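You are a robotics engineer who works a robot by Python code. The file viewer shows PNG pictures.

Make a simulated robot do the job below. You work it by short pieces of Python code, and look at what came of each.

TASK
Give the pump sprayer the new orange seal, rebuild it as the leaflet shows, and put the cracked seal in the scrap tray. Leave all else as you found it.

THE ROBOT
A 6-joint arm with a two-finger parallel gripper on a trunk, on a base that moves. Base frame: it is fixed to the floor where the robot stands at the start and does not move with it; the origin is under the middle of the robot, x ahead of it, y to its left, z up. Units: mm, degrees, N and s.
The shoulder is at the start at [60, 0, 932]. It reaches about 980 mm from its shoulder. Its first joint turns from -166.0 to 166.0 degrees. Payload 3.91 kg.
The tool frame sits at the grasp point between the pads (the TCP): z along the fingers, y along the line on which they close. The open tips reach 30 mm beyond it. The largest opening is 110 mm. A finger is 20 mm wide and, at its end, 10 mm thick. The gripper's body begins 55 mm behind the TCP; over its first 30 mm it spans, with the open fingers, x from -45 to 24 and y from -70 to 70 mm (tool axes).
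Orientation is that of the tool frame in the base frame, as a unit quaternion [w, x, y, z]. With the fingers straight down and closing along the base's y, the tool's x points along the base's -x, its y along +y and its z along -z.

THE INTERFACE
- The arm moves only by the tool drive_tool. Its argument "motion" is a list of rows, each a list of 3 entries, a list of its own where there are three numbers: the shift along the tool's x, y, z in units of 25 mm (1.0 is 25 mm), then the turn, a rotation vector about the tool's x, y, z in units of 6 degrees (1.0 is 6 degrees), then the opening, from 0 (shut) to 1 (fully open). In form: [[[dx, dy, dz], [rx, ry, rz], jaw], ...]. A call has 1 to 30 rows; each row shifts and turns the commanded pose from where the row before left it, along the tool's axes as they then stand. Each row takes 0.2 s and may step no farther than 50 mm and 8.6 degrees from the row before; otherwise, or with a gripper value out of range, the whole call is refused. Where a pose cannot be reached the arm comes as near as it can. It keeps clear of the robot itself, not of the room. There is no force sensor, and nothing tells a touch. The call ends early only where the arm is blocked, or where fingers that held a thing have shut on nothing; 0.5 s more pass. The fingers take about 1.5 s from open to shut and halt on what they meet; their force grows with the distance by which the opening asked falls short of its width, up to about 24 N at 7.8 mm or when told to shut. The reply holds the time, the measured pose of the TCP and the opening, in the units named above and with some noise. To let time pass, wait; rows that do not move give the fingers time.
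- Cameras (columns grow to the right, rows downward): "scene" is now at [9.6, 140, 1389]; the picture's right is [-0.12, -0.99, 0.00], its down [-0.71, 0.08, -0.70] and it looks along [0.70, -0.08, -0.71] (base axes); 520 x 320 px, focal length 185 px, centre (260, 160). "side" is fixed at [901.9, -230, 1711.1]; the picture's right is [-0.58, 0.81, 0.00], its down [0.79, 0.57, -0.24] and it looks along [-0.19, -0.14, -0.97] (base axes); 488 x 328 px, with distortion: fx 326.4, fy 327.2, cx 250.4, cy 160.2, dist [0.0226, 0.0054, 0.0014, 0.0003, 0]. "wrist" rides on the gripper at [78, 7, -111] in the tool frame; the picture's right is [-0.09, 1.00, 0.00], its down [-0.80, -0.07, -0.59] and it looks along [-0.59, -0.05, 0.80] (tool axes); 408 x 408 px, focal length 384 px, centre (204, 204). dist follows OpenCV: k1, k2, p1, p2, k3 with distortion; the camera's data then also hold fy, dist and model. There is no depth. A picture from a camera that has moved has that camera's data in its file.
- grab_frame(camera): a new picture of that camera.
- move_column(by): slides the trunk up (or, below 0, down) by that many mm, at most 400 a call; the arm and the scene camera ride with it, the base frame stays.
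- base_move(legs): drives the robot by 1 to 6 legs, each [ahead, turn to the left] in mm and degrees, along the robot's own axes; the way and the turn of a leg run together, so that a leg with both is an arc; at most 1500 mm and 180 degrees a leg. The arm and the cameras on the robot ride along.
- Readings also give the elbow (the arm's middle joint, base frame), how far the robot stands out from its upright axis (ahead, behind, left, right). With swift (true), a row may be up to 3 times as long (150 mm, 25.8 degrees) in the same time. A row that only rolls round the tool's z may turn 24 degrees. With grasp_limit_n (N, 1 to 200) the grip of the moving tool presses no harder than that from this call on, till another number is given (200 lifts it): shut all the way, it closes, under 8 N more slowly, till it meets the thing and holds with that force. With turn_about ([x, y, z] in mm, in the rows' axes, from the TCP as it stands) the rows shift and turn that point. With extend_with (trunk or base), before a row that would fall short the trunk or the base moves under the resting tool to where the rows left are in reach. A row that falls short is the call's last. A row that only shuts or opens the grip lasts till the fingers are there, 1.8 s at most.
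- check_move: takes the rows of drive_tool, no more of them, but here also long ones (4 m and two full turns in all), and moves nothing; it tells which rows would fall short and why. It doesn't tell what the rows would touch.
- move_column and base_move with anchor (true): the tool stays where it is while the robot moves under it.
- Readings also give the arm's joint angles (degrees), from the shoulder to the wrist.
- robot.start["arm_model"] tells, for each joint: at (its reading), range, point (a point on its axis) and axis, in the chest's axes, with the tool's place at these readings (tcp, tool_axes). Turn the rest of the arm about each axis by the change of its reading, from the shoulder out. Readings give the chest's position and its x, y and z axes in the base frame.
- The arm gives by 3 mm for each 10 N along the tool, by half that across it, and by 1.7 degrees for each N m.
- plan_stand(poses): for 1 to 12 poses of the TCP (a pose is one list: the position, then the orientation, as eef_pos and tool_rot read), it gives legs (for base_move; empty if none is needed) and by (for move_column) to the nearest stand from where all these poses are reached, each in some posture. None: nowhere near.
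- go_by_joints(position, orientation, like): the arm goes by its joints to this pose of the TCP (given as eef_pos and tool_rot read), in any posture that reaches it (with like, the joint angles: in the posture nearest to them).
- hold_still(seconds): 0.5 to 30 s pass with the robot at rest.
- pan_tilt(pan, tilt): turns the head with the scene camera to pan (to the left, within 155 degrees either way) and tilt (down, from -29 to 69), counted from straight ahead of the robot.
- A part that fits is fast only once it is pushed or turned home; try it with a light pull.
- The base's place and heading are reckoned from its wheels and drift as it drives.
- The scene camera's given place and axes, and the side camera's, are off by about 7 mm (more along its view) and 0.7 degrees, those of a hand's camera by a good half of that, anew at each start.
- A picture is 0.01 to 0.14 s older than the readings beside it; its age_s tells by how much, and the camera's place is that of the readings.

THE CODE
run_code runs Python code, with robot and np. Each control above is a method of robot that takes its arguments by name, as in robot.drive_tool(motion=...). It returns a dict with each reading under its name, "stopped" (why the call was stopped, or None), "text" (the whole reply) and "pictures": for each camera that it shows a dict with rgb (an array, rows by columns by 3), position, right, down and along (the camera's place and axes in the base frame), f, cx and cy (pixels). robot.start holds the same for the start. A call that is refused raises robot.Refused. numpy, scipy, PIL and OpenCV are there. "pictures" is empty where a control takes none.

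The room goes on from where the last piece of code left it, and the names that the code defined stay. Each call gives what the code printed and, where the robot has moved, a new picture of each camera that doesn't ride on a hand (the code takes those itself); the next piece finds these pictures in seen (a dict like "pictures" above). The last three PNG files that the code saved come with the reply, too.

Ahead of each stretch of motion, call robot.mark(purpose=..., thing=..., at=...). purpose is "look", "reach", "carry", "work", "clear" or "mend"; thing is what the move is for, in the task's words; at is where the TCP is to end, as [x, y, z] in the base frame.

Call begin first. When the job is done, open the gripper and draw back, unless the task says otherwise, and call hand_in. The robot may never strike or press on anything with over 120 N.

Request:
begin()

```text
The code runs in /workdir/runs/start0.
t: 0.0
eef_pos: [290.1, -317.0, 938.9]
tool_rot: [0.0, 0.0, 1.0, 0.0]
width: 109.9
joint angles: [54.0, 4.3, 0.0, 121.0, 0.0, 54.7, -54.0]
elbow: [99.3, -56.2, 1328.7]
trunk travel left (down, up): [-357.0, 253.0]
robot x, y, heading: [-1.9, -2.8, 0.0]
stands out: [347.0, 260.0, 263.0, 387.0]
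chest position: [0.1, -0.5, 931.8]
chest axes: [[1.0, 0.0001, 0.0], [-0.0001, 1.0, 0.0], [0.0, 0.0, 1.0]]
head pan, tilt: [-6.7, 45.5]
at 0 s; pictures: scene, side
```

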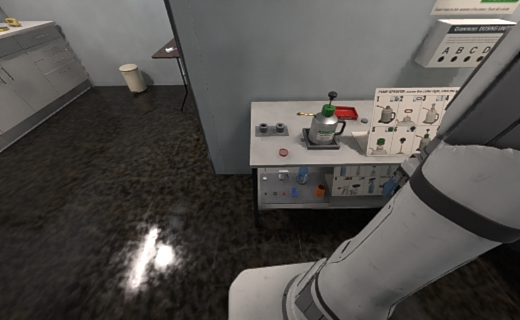

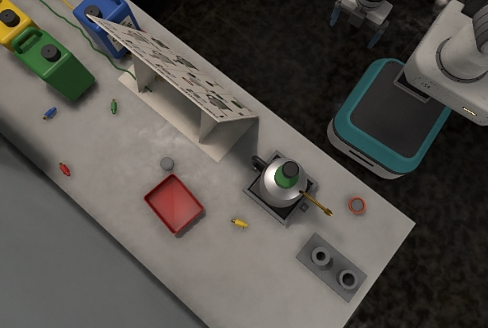

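```python
from PIL import Image
import cv2
print(robot.start.keys())
print(robot.start['arm_model'])
def save(p,name,scale=3,box=None):
    im=Image.fromarray(p['rgb'] if isinstance(p,dict) else p)
    if box: im=im.crop(box)
    im=im.resize((int(im.width*scale),int(im.height*scale)),Image.BICUBIC); im.save(name)
r=robot.grab_frame(camera='scene'); sc=r['pictures']['scene']
r2=robot.grab_frame(camera='side'); sd=r2['pictures']['side']
r3=robot.grab_frame(camera='wrist'); w=r3['pictures']['wrist']
print({k:v for k,v in sc.items() if k!='rgb'})
print({k:v for k,v in sd.items() if k!='rgb'})
print({k:v for k,v in w.items() if k!='rgb'})
save(sc,'a.png',5,(240,60,480,220)); save(sd,'b.png',4,(130,110,420,320)); save(w,'c.png',2)
```

```text
dict_keys(['stopped', 'text', 't', 'eef_pos', 'tool_rot', 'width', 'joint angles', 'elbow', 'trunk travel left (down, up)', 'robot x, y, heading', 'stands out', 'chest position', 'chest axes', 'head pan, tilt', 'pictures', 'arm_model'])
{'at': [54.01, 4.31, 0.0, 121.03, 0.0, 54.66, -54.01], 'range': [[-164.0, 164.0], [-84.0, 118.0], [0.0, 0.0], [2.0, 147.0], [-164.0, 164.0], [-115.0, 115.0], [-172.0, 172.0]], 'point': [[60.0, 0.0, -159.8], [60.0, 0.0, 0.2], [65.3, -7.3, 119.8], [99.8, -54.8, 396.2], [169.4, -150.6, 358.5], [290.0, -316.7, 213.0], [290.0, -316.7, 143.0]], 'axis': [[0.0, 0.0, -1.0], [0.8091, 0.5876, 0.0], [0.0, 0.0, 0.0], [0.8091, 0.5876, 0.0], [0.4794, -0.66, -0.5784], [0.8091, 0.5876, 0.0], [0.0, 0.0, -1.0]], 'slides': [False, False, False, False, False, False, False], 'tcp': [290.0, -316.7, 8.0], 'tool_axes': [[-1.0, 0.0, 0.0], [0.0, 1.0, 0.0], [0.0, 0.0, -1.0]]}
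{'position': array([   9.6,  140. , 1389. ]), 'right': array([-0.1158, -0.9933,  0.    ]), 'down': array([-0.7085,  0.0826, -0.7009]), 'along': array([ 0.6961, -0.0812, -0.7133]), 'f': 185.2, 'cx': 260.0, 'cy': 160.0, 'age_s': 0.021}
{'position': array([ 901.9, -230. , 1711.1]), 'right': array([-0.5827,  0.8127,  0.    ]), 'down': array([ 0.7897,  0.5662, -0.2362]), 'along': array([-0.192 , -0.1376, -0.9717]), 'f': 326.4, 'cx': 250.4, 'cy': 160.2, 'fy': 327.2, 'dist': array([0.0226, 0.0054, 0.0014, 0.0003, 0.    ]), 'model': 'radial', 'age_s': 0.029}
{'position': array([ 211.7, -309.8, 1049.9]), 'right': array([ 8.88e-02,  9.96e-01, -6.00e-04]), 'down': array([ 0.8006, -0.071 ,  0.595 ]), 'along': array([ 0.5926, -0.0534, -0.8038]), 'f': 384.3, 'cx': 204.0, 'cy': 204.0, 'age_s': 0.021}
at 0 s; pictures: a.png, b.png, c.png
```

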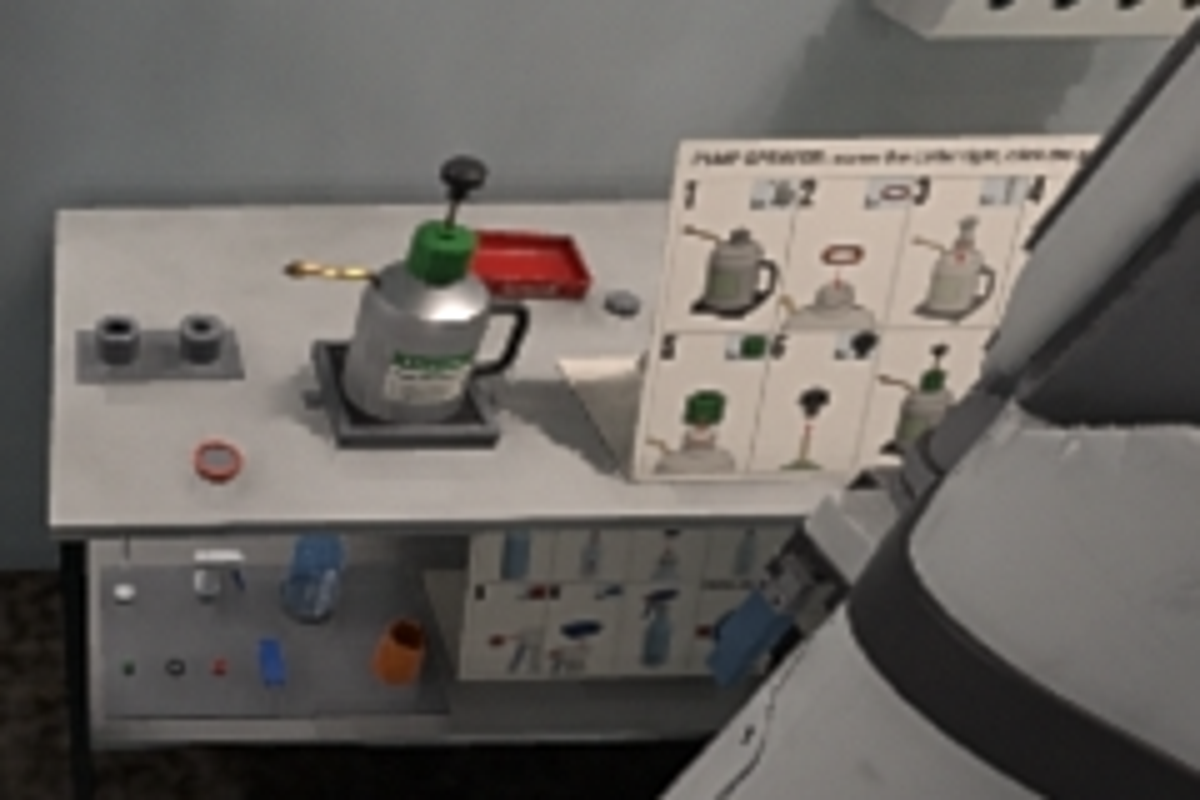

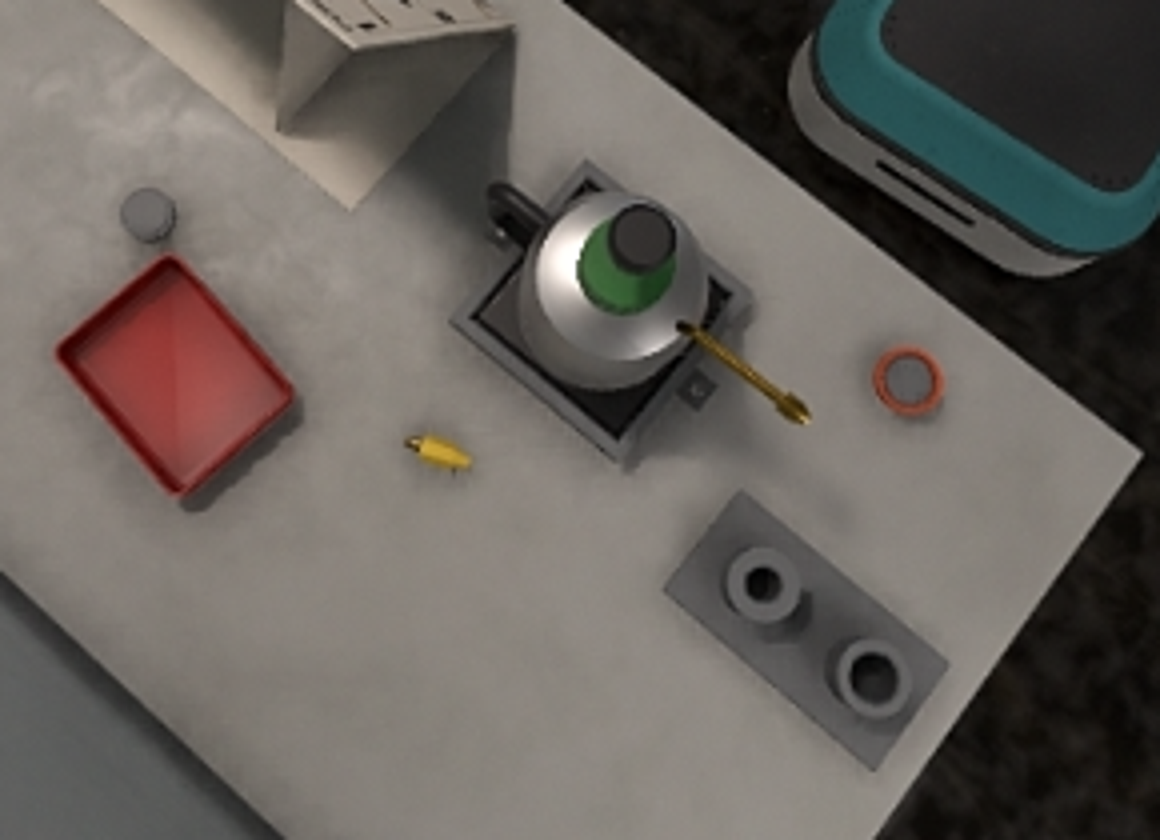

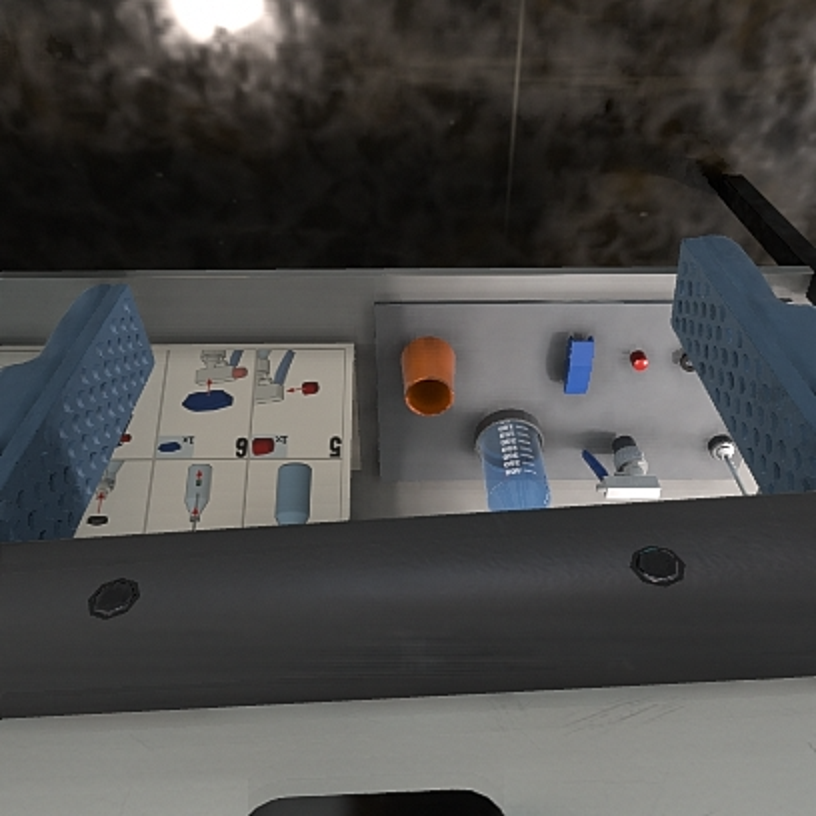

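```python
from scipy.spatial.transform import Rotation as Rot
def ray(p,u,v):
    fx=p['f']; fy=p.get('fy',fx)
    if 'dist' in p:
        K=np.array([[fx,0,p['cx']],[0,fy,p['cy']],[0,0,1.]])
        x,y=cv2.undistortPoints(np.array([[[u,v]]],float),K,np.array(p['dist'],float))[0,0]
    else: x,y=(u-p['cx'])/fx,(v-p['cy'])/fy
    d=np.array(p['right'])*x+np.array(p['down'])*y+np.array(p['along'])
    return np.array(p['position'],float),d/np.linalg.norm(d)
def tri(*rays):
    A=np.zeros((3,3));b=np.zeros(3)
    for o,d in rays:
        M=np.eye(3)-np.outer(d,d);A+=M;b+=M@o
    X=np.linalg.solve(A,b)
    return X.round(1),[round(float(np.linalg.norm(np.cross(X-o,d))),1) for o,d in rays]
def onz(p,u,v,z):
    o,d=ray(p,u,v); return (o+d*(z-o[2])/d[2]).round(1)
def proj(p,X):
    X=np.atleast_2d(X)-np.array(p['position']); 
    x=X@p['right'];y=X@p['down'];z=X@p['along']; x=x/z;y=y/z
    if 'dist' in p:
        k1,k2,p1,p2,k3=p['dist']; r2=x*x+y*y; f=1+k1*r2+k2*r2*r2
        x,y=x*f+2*p1*x*y+p2*(r2+2*x*x),y*f+p1*(r2+2*y*y)+2*p2*x*y
    return np.stack([p['cx']+p['f']*x,p['cy']+p.get('fy',p['f'])*y],-1).squeeze()
A=lambda x,y:(240+x/5,60+y/5)
B=lambda x,y:(130+x/4,110+y/4)
pts={'corner':((52,526),(1142,455)),'seal':((218,460),(908,380)),'knob':((463,168),(641,236)),'cupL':((117,326),(873,678)),'cupR':((201,325),(763,583)),'disc':((622,299),(148,213)),'nozzle':((288,269),(806,418)),'trayc':((592,278),(168,257)),'leafbl':((633,481),(515,30)),'nestFL':((338,430),(750,293)),'nestFR':((498,430),(588,160))}
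for k,(a,b) in pts.items(): print(k,tri(ray(sc,*A(*a)),ray(sd,*B(*b))))
def stack(cam,n=8):
    ps=[robot.grab_frame(camera=cam)['pictures'][cam] for i in range(n)]
    p=dict(ps[-1]); p['rgb']=np.mean([q['rgb'].astype(float) for q in ps],0).round().astype(np.uint8)
    for k in ['position','right','down','along']: p[k]=np.mean([q[k] for q in ps],0)
    return p
sc=stack('scene');sd=stack('side')
save(sc,'a.png',10,(360,80,470,165)); save(sd,'b.png',5,(80,0,280,170)); save(sc,'c.png',10,(280,80,380,165))
```

```text
corner (array([591.9, 119.5, 765.1]), [3.1, 3.1])
seal (array([646.3, -44.7, 780. ]), [4.2, 4.2])
knob (array([ 728.9, -251.4, 1022.2]), [5.6, 5.6])
cupL (array([833. ,  29.3, 811.8]), [3.9, 3.9])
cupR (array([824.8, -60.1, 811.5]), [4.5, 4.5])
disc (array([ 862.6, -564.4,  779.3]), [9.9, 9.9])
nozzle (array([ 740.1, -114.1,  927.9]), [6.5, 6.5])
trayc (array([ 879.5, -526.5,  799.9]), [11.2, 11.2])
leafbl (array([ 584.6, -430.7,  767. ]), [10.6, 10.6])
nestFL (array([ 662.4, -168. ,  791. ]), [2.5, 2.5])
nestFR (array([ 646.4, -320.6,  789.6]), [6.2, 6.2])
at 0 s; pictures: a.png, b.png, c.png
```

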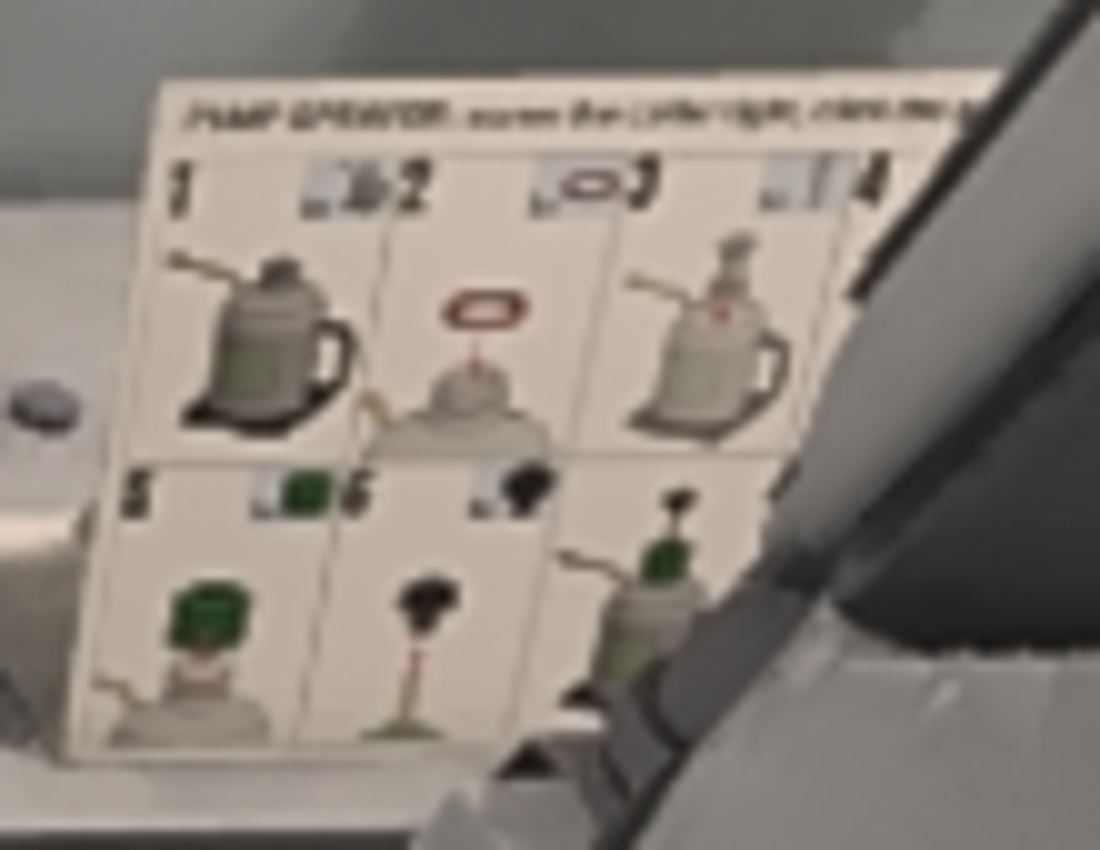

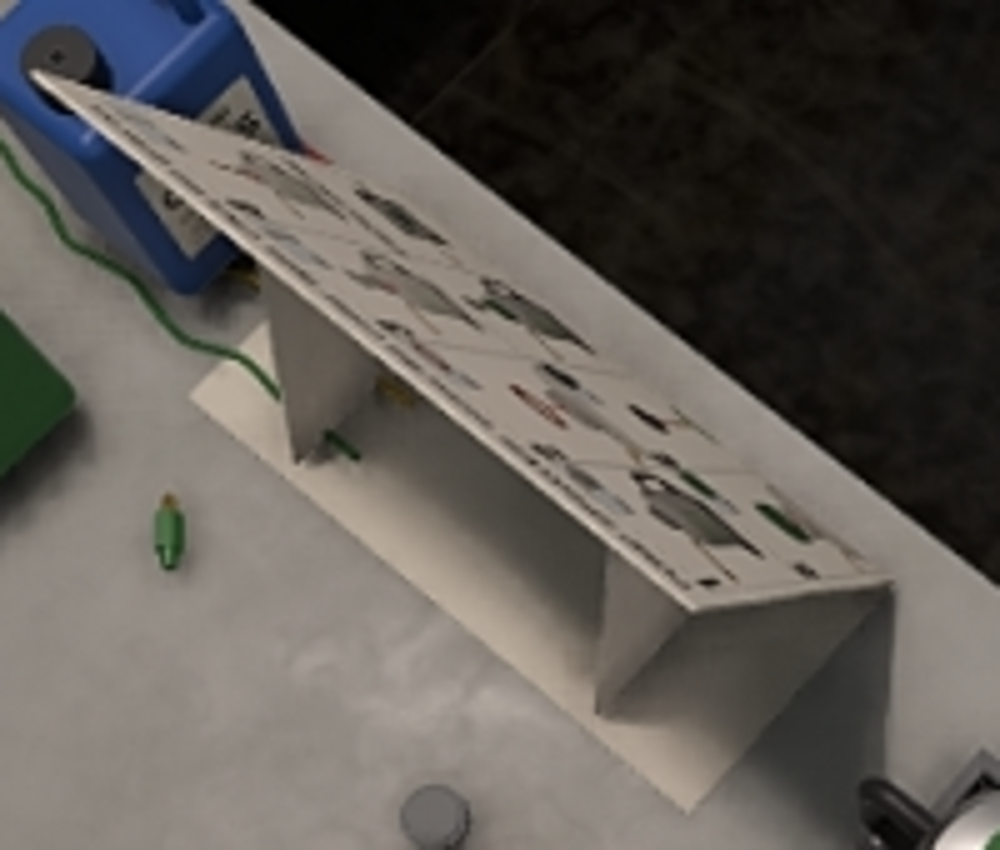

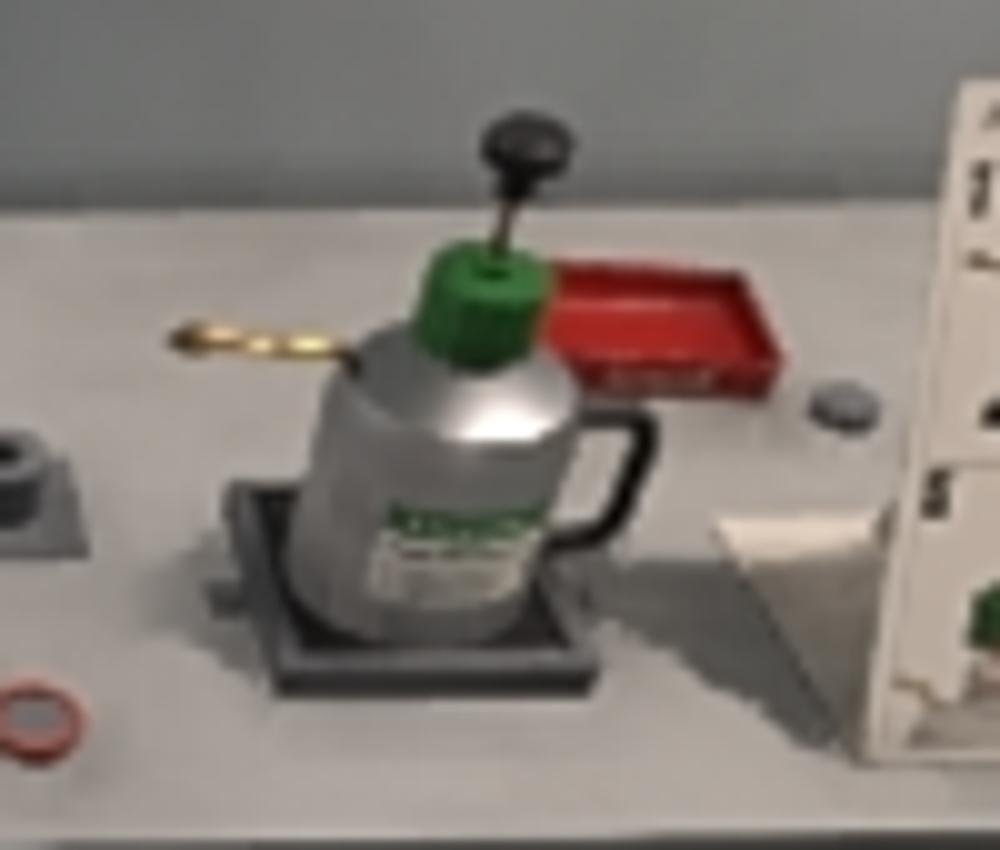

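```python
TL=tri(ray(sc,376.2,87.8),ray(sd,219,122)); print(TL)
TRt=onz(sd,86.4,14.6,TL[0][2]); print(TRt, onz(sd,219,122,TL[0][2]))
print('edge',onz(sd,*B(1142,455),765),onz(sd,*B(565,0),765),onz(sd,130,0,765))
for z in (250,300,350): print('base',z,onz(sd,*B(830,105),z),onz(sd,*B(1060,245),z),onz(sc,231,285,z),onz(sc,250,268,z))
print('base low',onz(sd,*B(800,130),100),onz(sd,*B(1020,272),100))
def q2R(q): return Rot.from_quat([q[1],q[2],q[3],q[0]])
def R2q(R): 
    q=R.as_quat(); return [float(q[3]),float(q[0]),float(q[1]),float(q[2])]
R0=q2R([0,0,1,0])
def RD(yaw=0,pitch=0):
    # fingers down, yawed about base z; pitch>0 swings the fingers forward
    return Rot.from_euler('z',yaw,degrees=True)*Rot.from_euler('y',-pitch,degrees=True)*R0
rr=robot.grab_frame(camera='wrist'); w=rr['pictures']['wrist']; Rt=q2R(rr['tool_rot'])
CAMp=Rt.inv().apply(w['position']-np.array(rr['eef_pos'])); CAMr,CAMd,CAMa=[Rt.inv().apply(w[k]) for k in ('right','down','along')]
print(CAMp,CAMr,CAMd,CAMa); print(rr['text'])
def wcam(p,R): return dict(position=np.array(p)+R.apply(CAMp),right=R.apply(CAMr),down=R.apply(CAMd),along=R.apply(CAMa),f=384.3,cx=204,cy=204)
BL=np.array([584.6,-430.7,767]); BR=BL+(TRt-TL[0])
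for p,y,t in [((340,-380,1050),-40,38),((320,-400,1050),-40,38),((330,-420,1030),-35,42)]:
    print(p,y,t,proj(wcam(p,RD(y,t)),np.array([TL[0],TRt,BL,BR])).round())
```

```text
(array([ 732.9, -440.8, 1034.1]), [9.5, 9.5])
[ 706.4 -848.2 1034.1] [ 738.3 -432.1 1034.1]
edge [592.6 122.6 765. ] [ 547.5 -404.5  765. ] [  501.3 -1014.7   765. ]
base 250 [ 281.9 -172.7  250. ] [271.7 127.2 250. ] [236.2 264.9 250. ] [303.2 160.9 250. ]
base 300 [ 303.1 -174.6  300. ] [293.3 115.  300. ] [226.3 259.4 300. ] [290.3 160.  300. ]
base 350 [ 324.3 -176.6  350. ] [314.8 102.8 350. ] [216.3 253.9 350. ] [277.4 159.1 350. ]
base low [ 269.1 -180.2  100. ] [265.9 140.8 100. ]
Traceback (most recent call last):
  File "code3", line 14, in <module>
    rr=robot.grab_frame(camera='wrist'); w=rr['pictures']['wrist']; Rt=q2R(rr['tool_rot'])
                                                                           ~~^^^^^^^^^^^^
KeyError: 'tool_rot'
at 0 s; pictures: none, as the robot has not moved
```

```python
print(rr.keys(), rr['text'])
Rt=q2R(robot.start['tool_rot'])
w=stack('wrist')
CAMp=Rt.inv().apply(w['position']-np.array(robot.start['eef_pos'])); CAMr,CAMd,CAMa=[Rt.inv().apply(w[k]) for k in ('right','down','along')]
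print(CAMp,CAMr,CAMd,CAMa)
def wcam(p,R): return dict(position=np.array(p)+R.apply(CAMp),right=R.apply(CAMr),down=R.apply(CAMd),along=R.apply(CAMa),f=384.3,cx=204,cy=204)
BL=np.array([584.6,-430.7,767]); BR=BL+(TRt-TL[0])
for p,y,t in [((340,-380,1050),-40,38),((360,-400,1050),-40,38),((380,-400,1030),-45,42)]:
    print(p,y,t,proj(wcam(p,RD(y,t)),np.array([TL[0],TRt,BL,BR])).round())
print(robot.check_move(motion=[[[0,0,-1],[0,0,0],1]]))
```

```text
dict_keys(['stopped', 'text', 'taken', 'pictures']) taken
[  78.4    7.2 -111. ] [-8.88e-02  9.96e-01  6.00e-04] [-0.8006 -0.071  -0.595 ] [-0.5926 -0.0534  0.8038]
(340, -380, 1050) -40 38 [[396. 252.]
 [159. 283.]
 [313.  -3.]
 [ 93. 125.]]
(360, -400, 1050) -40 38 [[409. 248.]
 [157. 281.]
 [321. -25.]
 [ 88. 117.]]
(380, -400, 1030) -45 42 [[435. 243.]
 [176. 270.]
 [335. -59.]
 [100. 105.]]
{'stopped': None, 'text': 'every row is in reach', 'every row is in reach': '', 'pictures': {}}
at 0 s; pictures: scene, side
```

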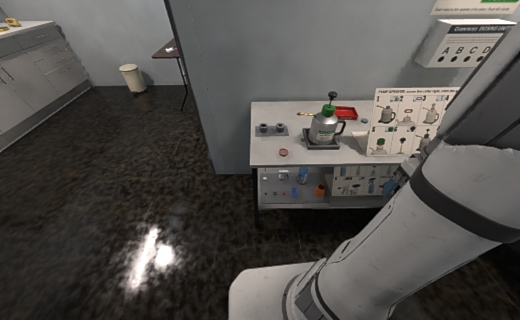

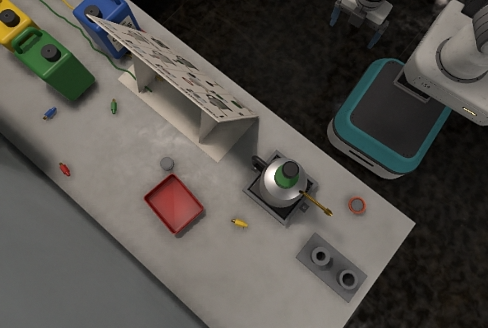

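```python
for p,y,t in [((360,-400,1060),-30,45),((380,-420,1060),-30,46),((380,-400,1080),-32,43),((400,-420,1100),-32,40)]:
    print(p,y,t,proj(wcam(p,RD(y,t)),np.array([TL[0],TRt,BL,BR])).round().tolist())
from scipy.spatial.transform import Slerp
class S: pass
st=S(); st.p=np.array(robot.start['eef_pos'],float); st.R=q2R(robot.start['tool_rot']); st.j=1.0; st.last=robot.start
def sync(r):
    st.last=r; st.p=np.array(r['eef_pos'],float); st.R=q2R(r['tool_rot'])
def ypr(R):
    return (R*R0.inv()).as_euler('ZYX',degrees=True).round(2)
def rep(r):
    print('t',r['t'],'pos',r['eef_pos'],'cmd',st.p.round(1),'ypr',ypr(q2R(r['tool_rot'])),'w',r['width'],'J',r['joint angles'],'stop',r['stopped'])
def mkrows(poses,p,R):
    rows=[]
    for P,Q,j in poses:
        d=R.inv().apply(P-p)/25; rv=np.degrees((R.inv()*Q).as_rotvec())/6
        rows.append([[float(x) for x in d],[float(x) for x in rv],float(np.clip(j,0,1))]); p,R=P,Q
    return rows
def path(wps,v=40,wv=8,blend=40,ramp=2.0):
    # wps: list of (pos,R or None,jaw_mm or None); corners are rounded, speed eased at both ends
    P=[st.p.copy()];Q=[st.R];J=[st.j]
    for wp in wps:
        P.append(np.array(wp[0],float)); Q.append(wp[1] if len(wp)>1 and wp[1] is not None else Q[-1]); J.append(wp[2]/110 if len(wp)>2 and wp[2] is not None else J[-1])
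    T=[0]
    for i in range(1,len(P)):
        rv=np.degrees((Q[i-1].inv()*Q[i]).as_rotvec())
        vv=wps[i-1][3] if len(wps[i-1])>3 else v
        T.append(T[-1]+max(np.linalg.norm(P[i]-P[i-1])/vv,np.linalg.norm(rv)/wv,0.05))
    T=np.array(T);P=np.array(P);sl=Slerp(T,Rot.concatenate(Q))
    def pos(t):
        x=np.array([np.interp(t,T,P[:,k]) for k in range(3)])
        for i in range(1,len(P)-1):
            la=np.linalg.norm(P[i]-P[i-1]);lb=np.linalg.norm(P[i+1]-P[i])
            if la<1e-6 or lb<1e-6 or blend<=0: continue
            fa=min(blend/la,.5);fb=min(blend/lb,.5)
            ta=T[i]-fa*(T[i]-T[i-1]);tb=T[i]+fb*(T[i+1]-T[i])
            if ta<t<tb:
                s=(t-ta)/(tb-ta);a=P[i]+fa*(P[i-1]-P[i]);b=P[i]+fb*(P[i+1]-P[i])
                x=(1-s)**2*a+2*s*(1-s)*P[i]+s*s*b
        return x
    for extra in range(40):
        n=int(np.ceil(T[-1]+ramp*0.75))+extra
        k=np.arange(n)+.5; sp=np.minimum(1,np.minimum(k+.3,n-k+.3)/max(ramp,.1)); ts=np.cumsum(sp)/sp.sum()*T[-1]; ts=np.minimum(ts,T[-1])
        poses=[(pos(t),sl(t),float(np.interp(t,T,J))) for t in ts]
        rows=mkrows(poses,st.p,st.R)
        if all(np.linalg.norm(r[0])*25<49.5 and np.linalg.norm(r[1])*6<max(8.5,wv*1.03) for r in rows): break
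    return poses
def run(poses,quiet=False,**kw):
    for i in range(0,len(poses),30):
        ch=poses[i:i+30]
        r=robot.drive_tool(motion=mkrows(ch,st.p,st.R),**kw)
        st.p,st.R,st.j=ch[-1][0].copy(),ch[-1][1],ch[-1][2]; st.last=r
        if r['stopped']:
            print(r['text']); sync(r); break
    if not quiet: rep(r)
    return r
def go(wps,v=40,wv=8,blend=40,ramp=2.0,**kw): return run(path(wps,v,wv,blend,ramp),**kw)
def chk(wps):
    print(robot.check_move(motion=mkrows([(np.array(a[0],float),a[1],1) for a in wps],st.p,st.R))['text'])
def grip(mm,**kw): return run([(st.p.copy(),st.R,mm/110)],**kw)
chk([((380,-410,1070),RD(-31,45))])
```

```text
(360, -400, 1060) -30 45 [[343.0, 213.0], [99.0, 240.0], [285.0, -65.0], [23.0, 62.0]]
(380, -420, 1060) -30 46 [[356.0, 205.0], [98.0, 234.0], [297.0, -98.0], [16.0, 45.0]]
(380, -400, 1080) -32 43 [[349.0, 203.0], [102.0, 239.0], [281.0, -84.0], [27.0, 58.0]]
(400, -420, 1100) -32 40 [[361.0, 195.0], [101.0, 240.0], [288.0, -105.0], [27.0, 54.0]]
every row is in reach
at 0 s; pictures: scene, side
```

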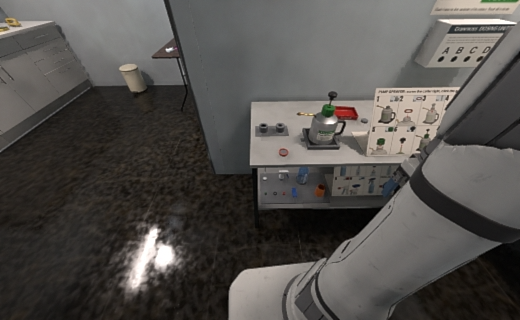

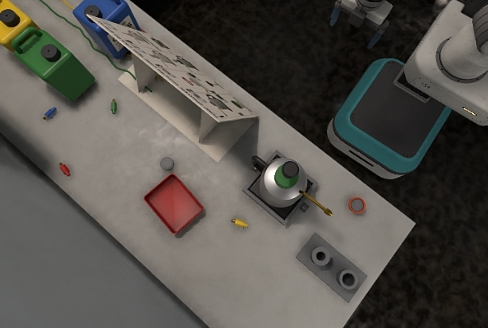

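```python
P=(345,-345,1040);Q=RD(-32,45)
print(proj(wcam(P,Q),np.array([TL[0],TRt,BL,BR])).round().tolist())
chk([(P,Q)])
robot.mark(purpose='look',thing='leaflet',at=list(P))
r=go([(P,Q)])
w=stack('wrist',4); W={'leaf':w}
save(np.ascontiguousarray(w['rgb'][:290][::-1,::-1]),'a.png',4)
```

```text
[[316.0, 233.0], [97.0, 253.0], [252.0, -16.0], [25.0, 90.0]]
every row is in reach
t 2.3 pos [344.8, -344.5, 1041.5] cmd [ 345. -345. 1040.] ypr [-31.68 -44.91  -0.22] w 109.9 J [58.9, -9.6, 0.0, 128.5, 45.3, 26.7, -62.0] stop None
at 2 s; pictures: scene, side, a.png
```

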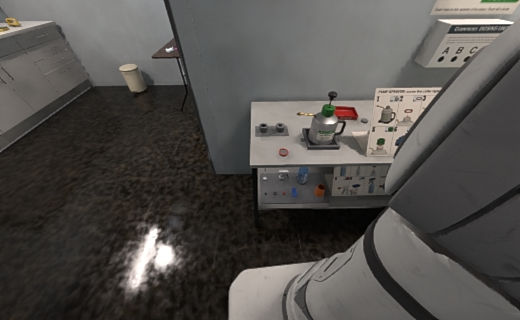

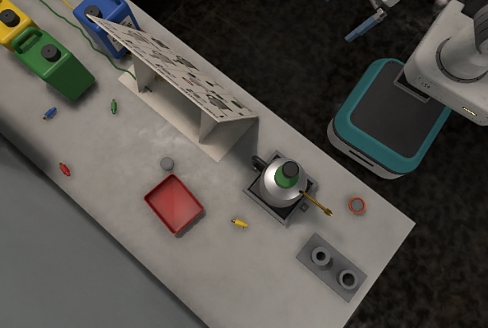

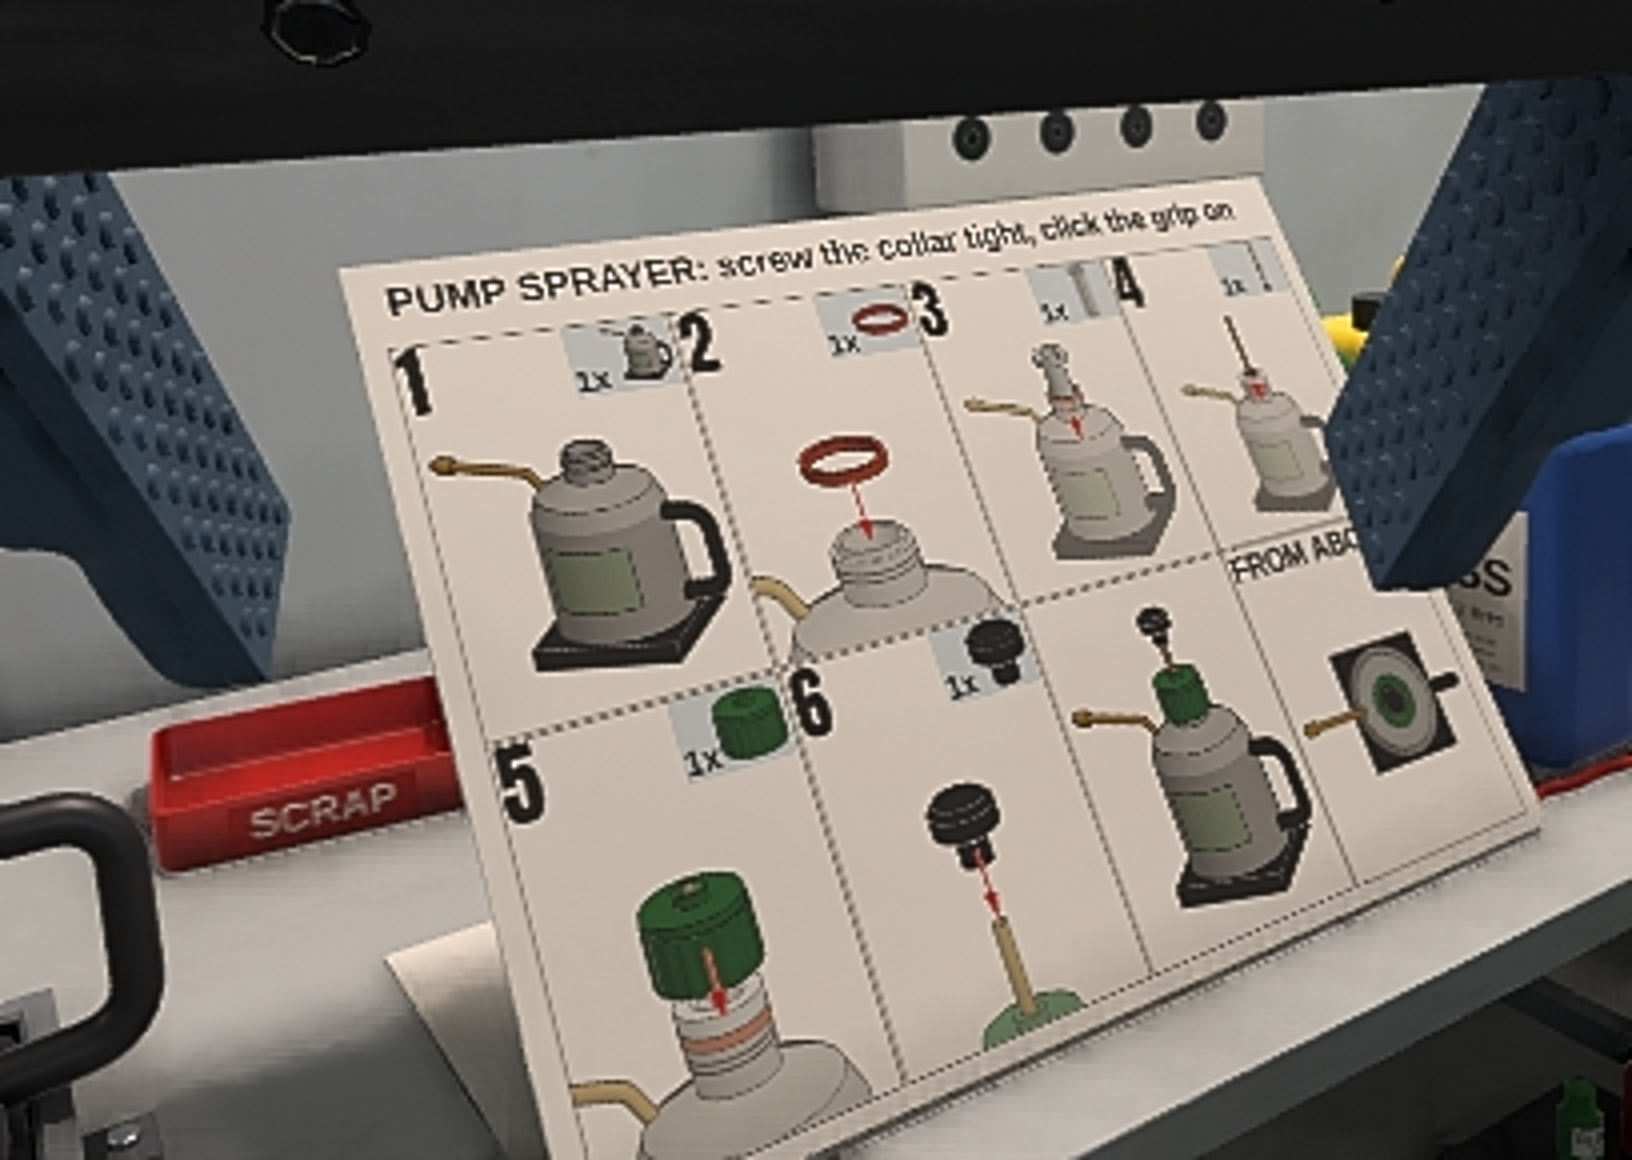

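```python
img=np.ascontiguousarray(w['rgb'][:290][::-1,::-1])
big=cv2.resize(img,None,fx=4,fy=4,interpolation=cv2.INTER_LANCZOS4)
# grid points: col 0..4,row 0..2
src=np.float32([[388,348],[1113,260],[1355,884],[903,1083],[492,742],[1022,604]])
dst=np.float32([[0,0],[3,0],[3,2],[1,2],[0,1],[2,1]])*np.float32([500,650])
H,_=cv2.findHomography(src,dst)
out=cv2.warpPerspective(big,H,(2000,1300),flags=cv2.INTER_CUBIC)
save(out[:650,500:],'a.png',1.2); save(out[650:,:1500],'b.png',1.2)
```

```text
at 2 s; pictures: a.png, b.png
```

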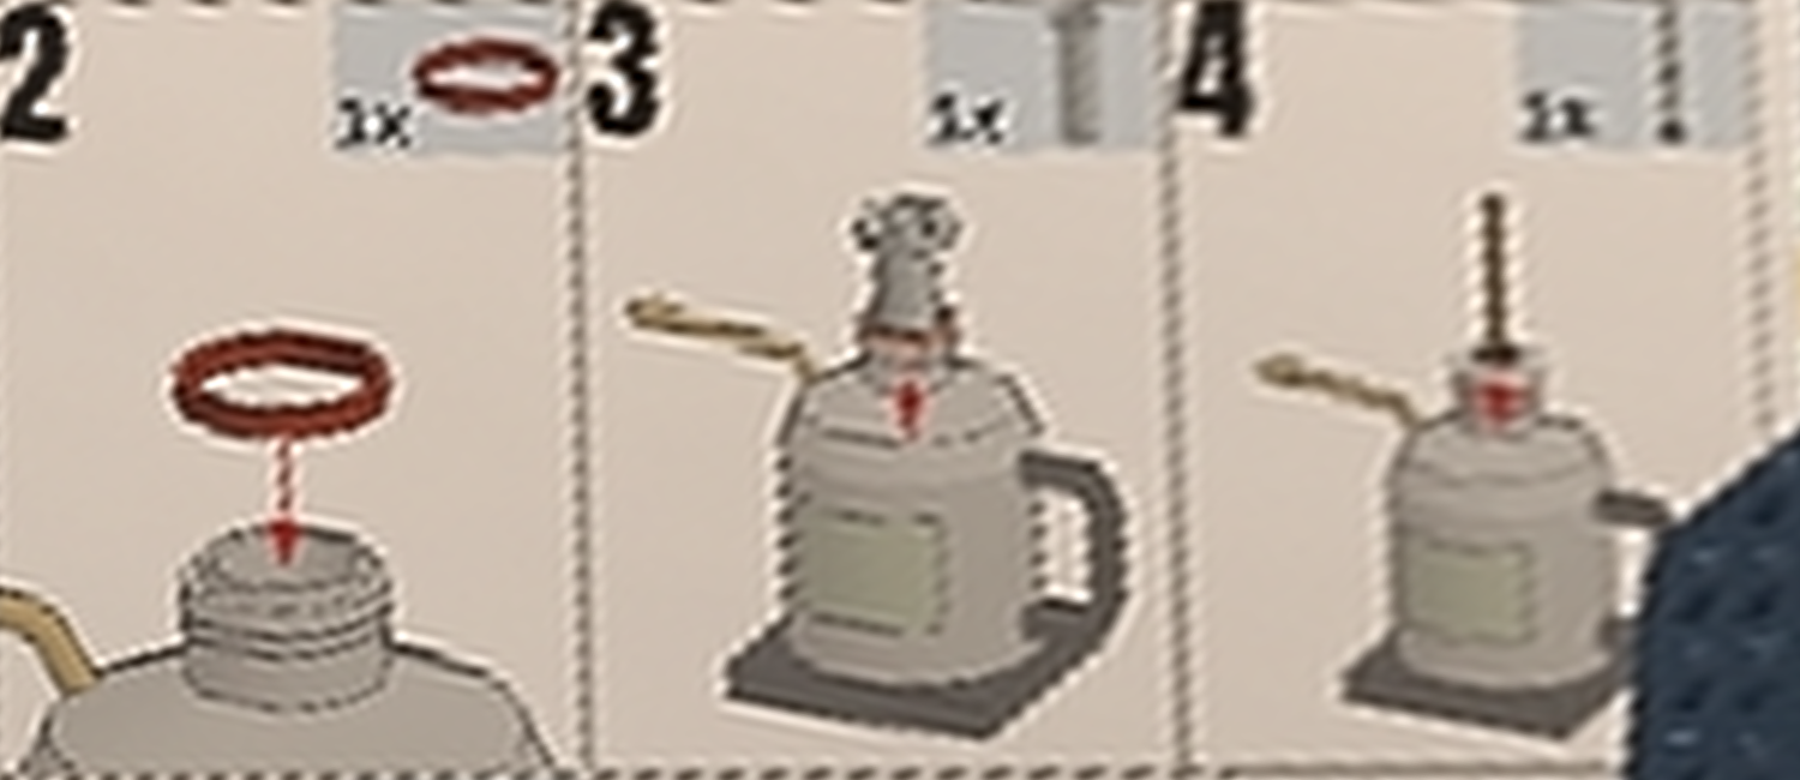

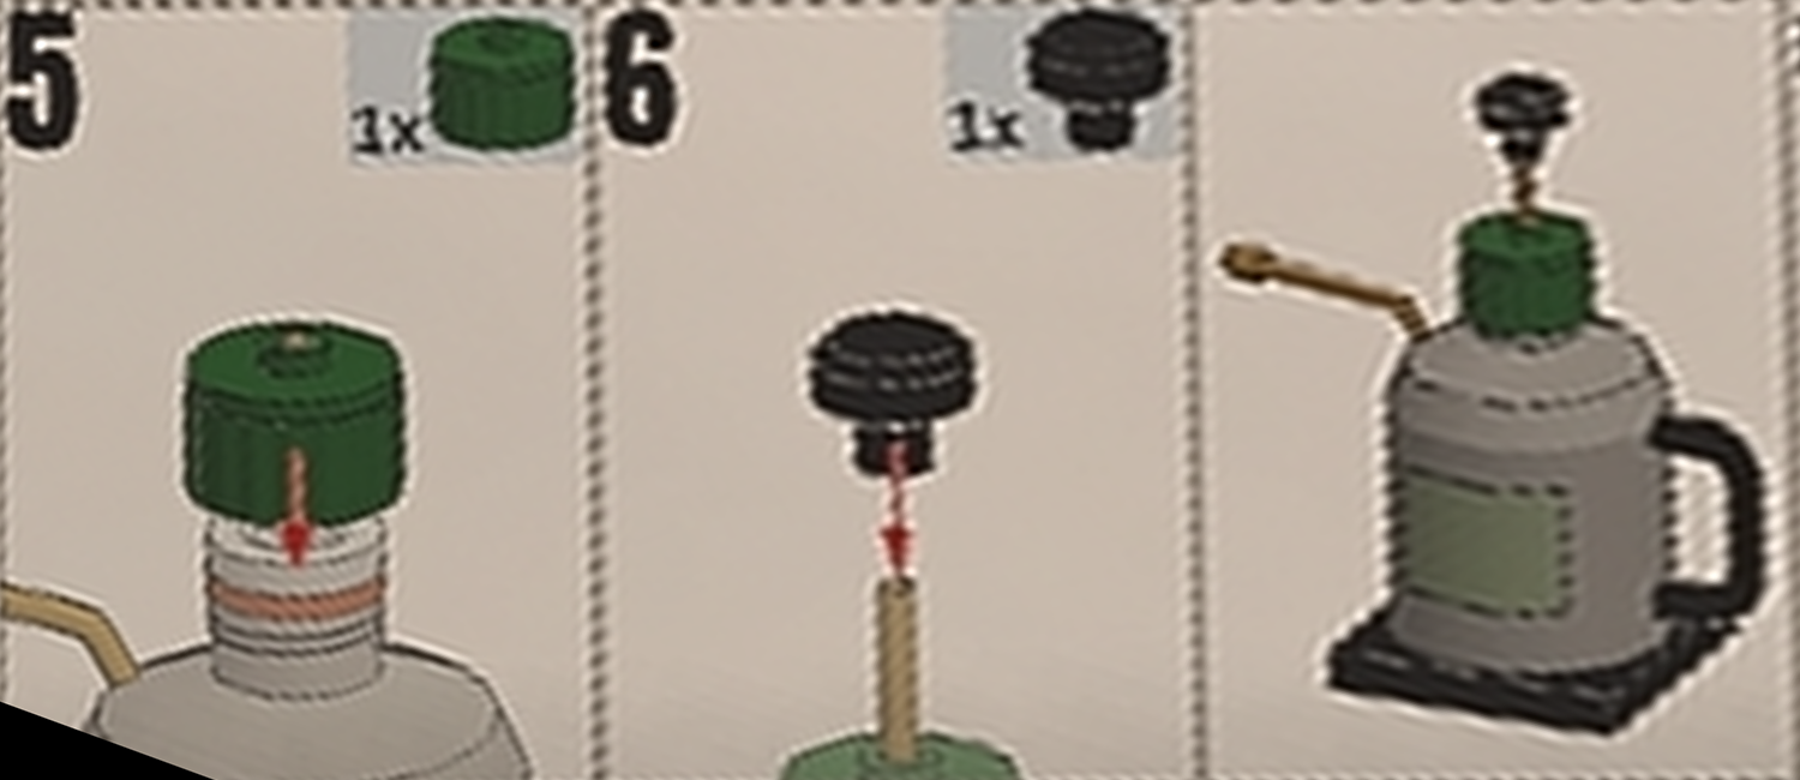

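```python
for u,v in [(172,174),(144.5,198),(175,234),(204,209)]: print('tray',onz(sd,u,v,795))
robot.mark(purpose='reach',thing='grip of the pump sprayer',at=[729,-251,1025])
r=robot.base_move(legs=[[230,-5]]); print(r['text']); sync(r)
w=stack('wrist',4); W['b']=w; save(np.ascontiguousarray(w['rgb'][:290][::-1,::-1]),'a.png',2)
```

```text
tray [ 884.2 -518.1  795. ]
tray [ 982.  -537.6  795. ]
tray [1008.9 -406.6  795. ]
tray [ 909.5 -383.5  795. ]
t: 4.4
eef_pos: [544.6, -381.9, 1040.8]
tool_rot: [0.361, 0.293, 0.876, -0.123]
width: 109.9
joint angles: [59.0, -9.6, 0.0, 128.5, 45.4, 26.8, -62.2]
elbow: [280.6, 15.9, 1333.5]
trunk travel left (down, up): [-357.0, 253.0]
robot x, y, heading: [234.9, -8.0, -5.2]
stands out: [402.0, 260.0, 263.0, 415.0]
chest position: [233.3, -7.9, 930.8]
chest axes: [[0.9959, -0.0907, -0.0006], [0.0907, 0.9959, 0.0], [0.0006, 0.0, 1.0]]
head pan, tilt: [-6.7, 45.5]
at 4 s; pictures: scene, side, a.png
```

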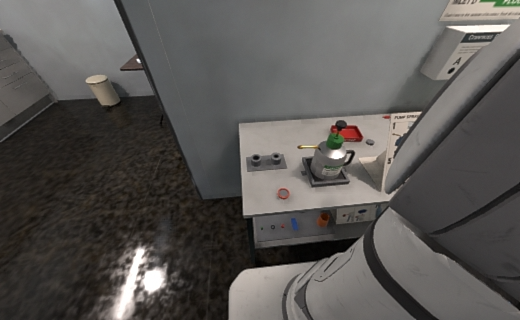

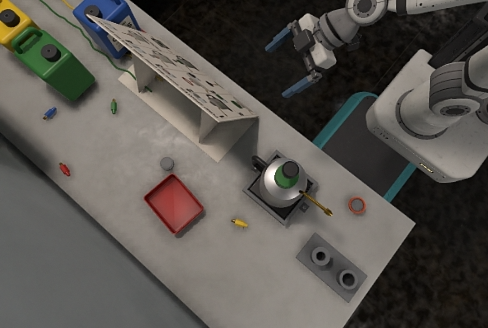

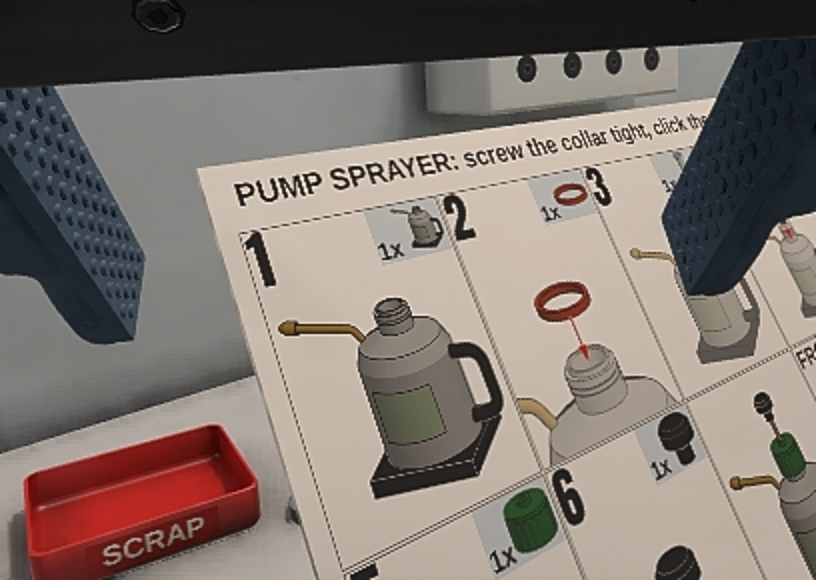

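```python
def up(p): return np.ascontiguousarray(p['rgb'][::-1,::-1])
save(np.ascontiguousarray(W['b']['rgb'][:290][::-1,::-1]),'b.png',8,(245,80,365,245))
sc1=stack('scene')
def snap(name,n=6):
    p=stack('wrist',n); W[name]=p
    # tool pose from the camera data (averaged over the frames)
    M=np.stack([p['right'],p['down'],p['along']],1)@np.linalg.inv(np.stack([CAMr,CAMd,CAMa],1))
    U,_,Vt=np.linalg.svd(M); p['R']=Rot.from_matrix(U@Vt); p['p']=p['position']-p['R'].apply(CAMp); p['w']=st.last['width']
    print(name,'tool',p['p'].round(2),ypr(p['R']))
    return p
P=(625,-290,1055);Q=RD(18,26)
print(proj(wcam(P,Q),np.array([[729,-251,1022],[729,-251,940],[729,-251,800]])).round().tolist())
chk([(P,Q)])
r=go([(P,Q)])
w=snap('k1'); save(up(w)[118:],'a.png',3)
```

```text
[[223.0, 233.0], [216.0, 132.0], [208.0, 10.0]]
every row is in reach
t 6.7 pos [623.2, -288.6, 1054.9] cmd [ 625. -290. 1055.] ypr [ 18.32 -25.87  -0.07] w 109.9 J [45.8, -1.1, 0.0, 111.4, 27.5, 62.7, -80.6] stop None
k1 tool [ 624.76 -289.88 1055.12] [ 18.41 -26.04  -0.21]
at 7 s; pictures: scene, side, b.png, a.png
```

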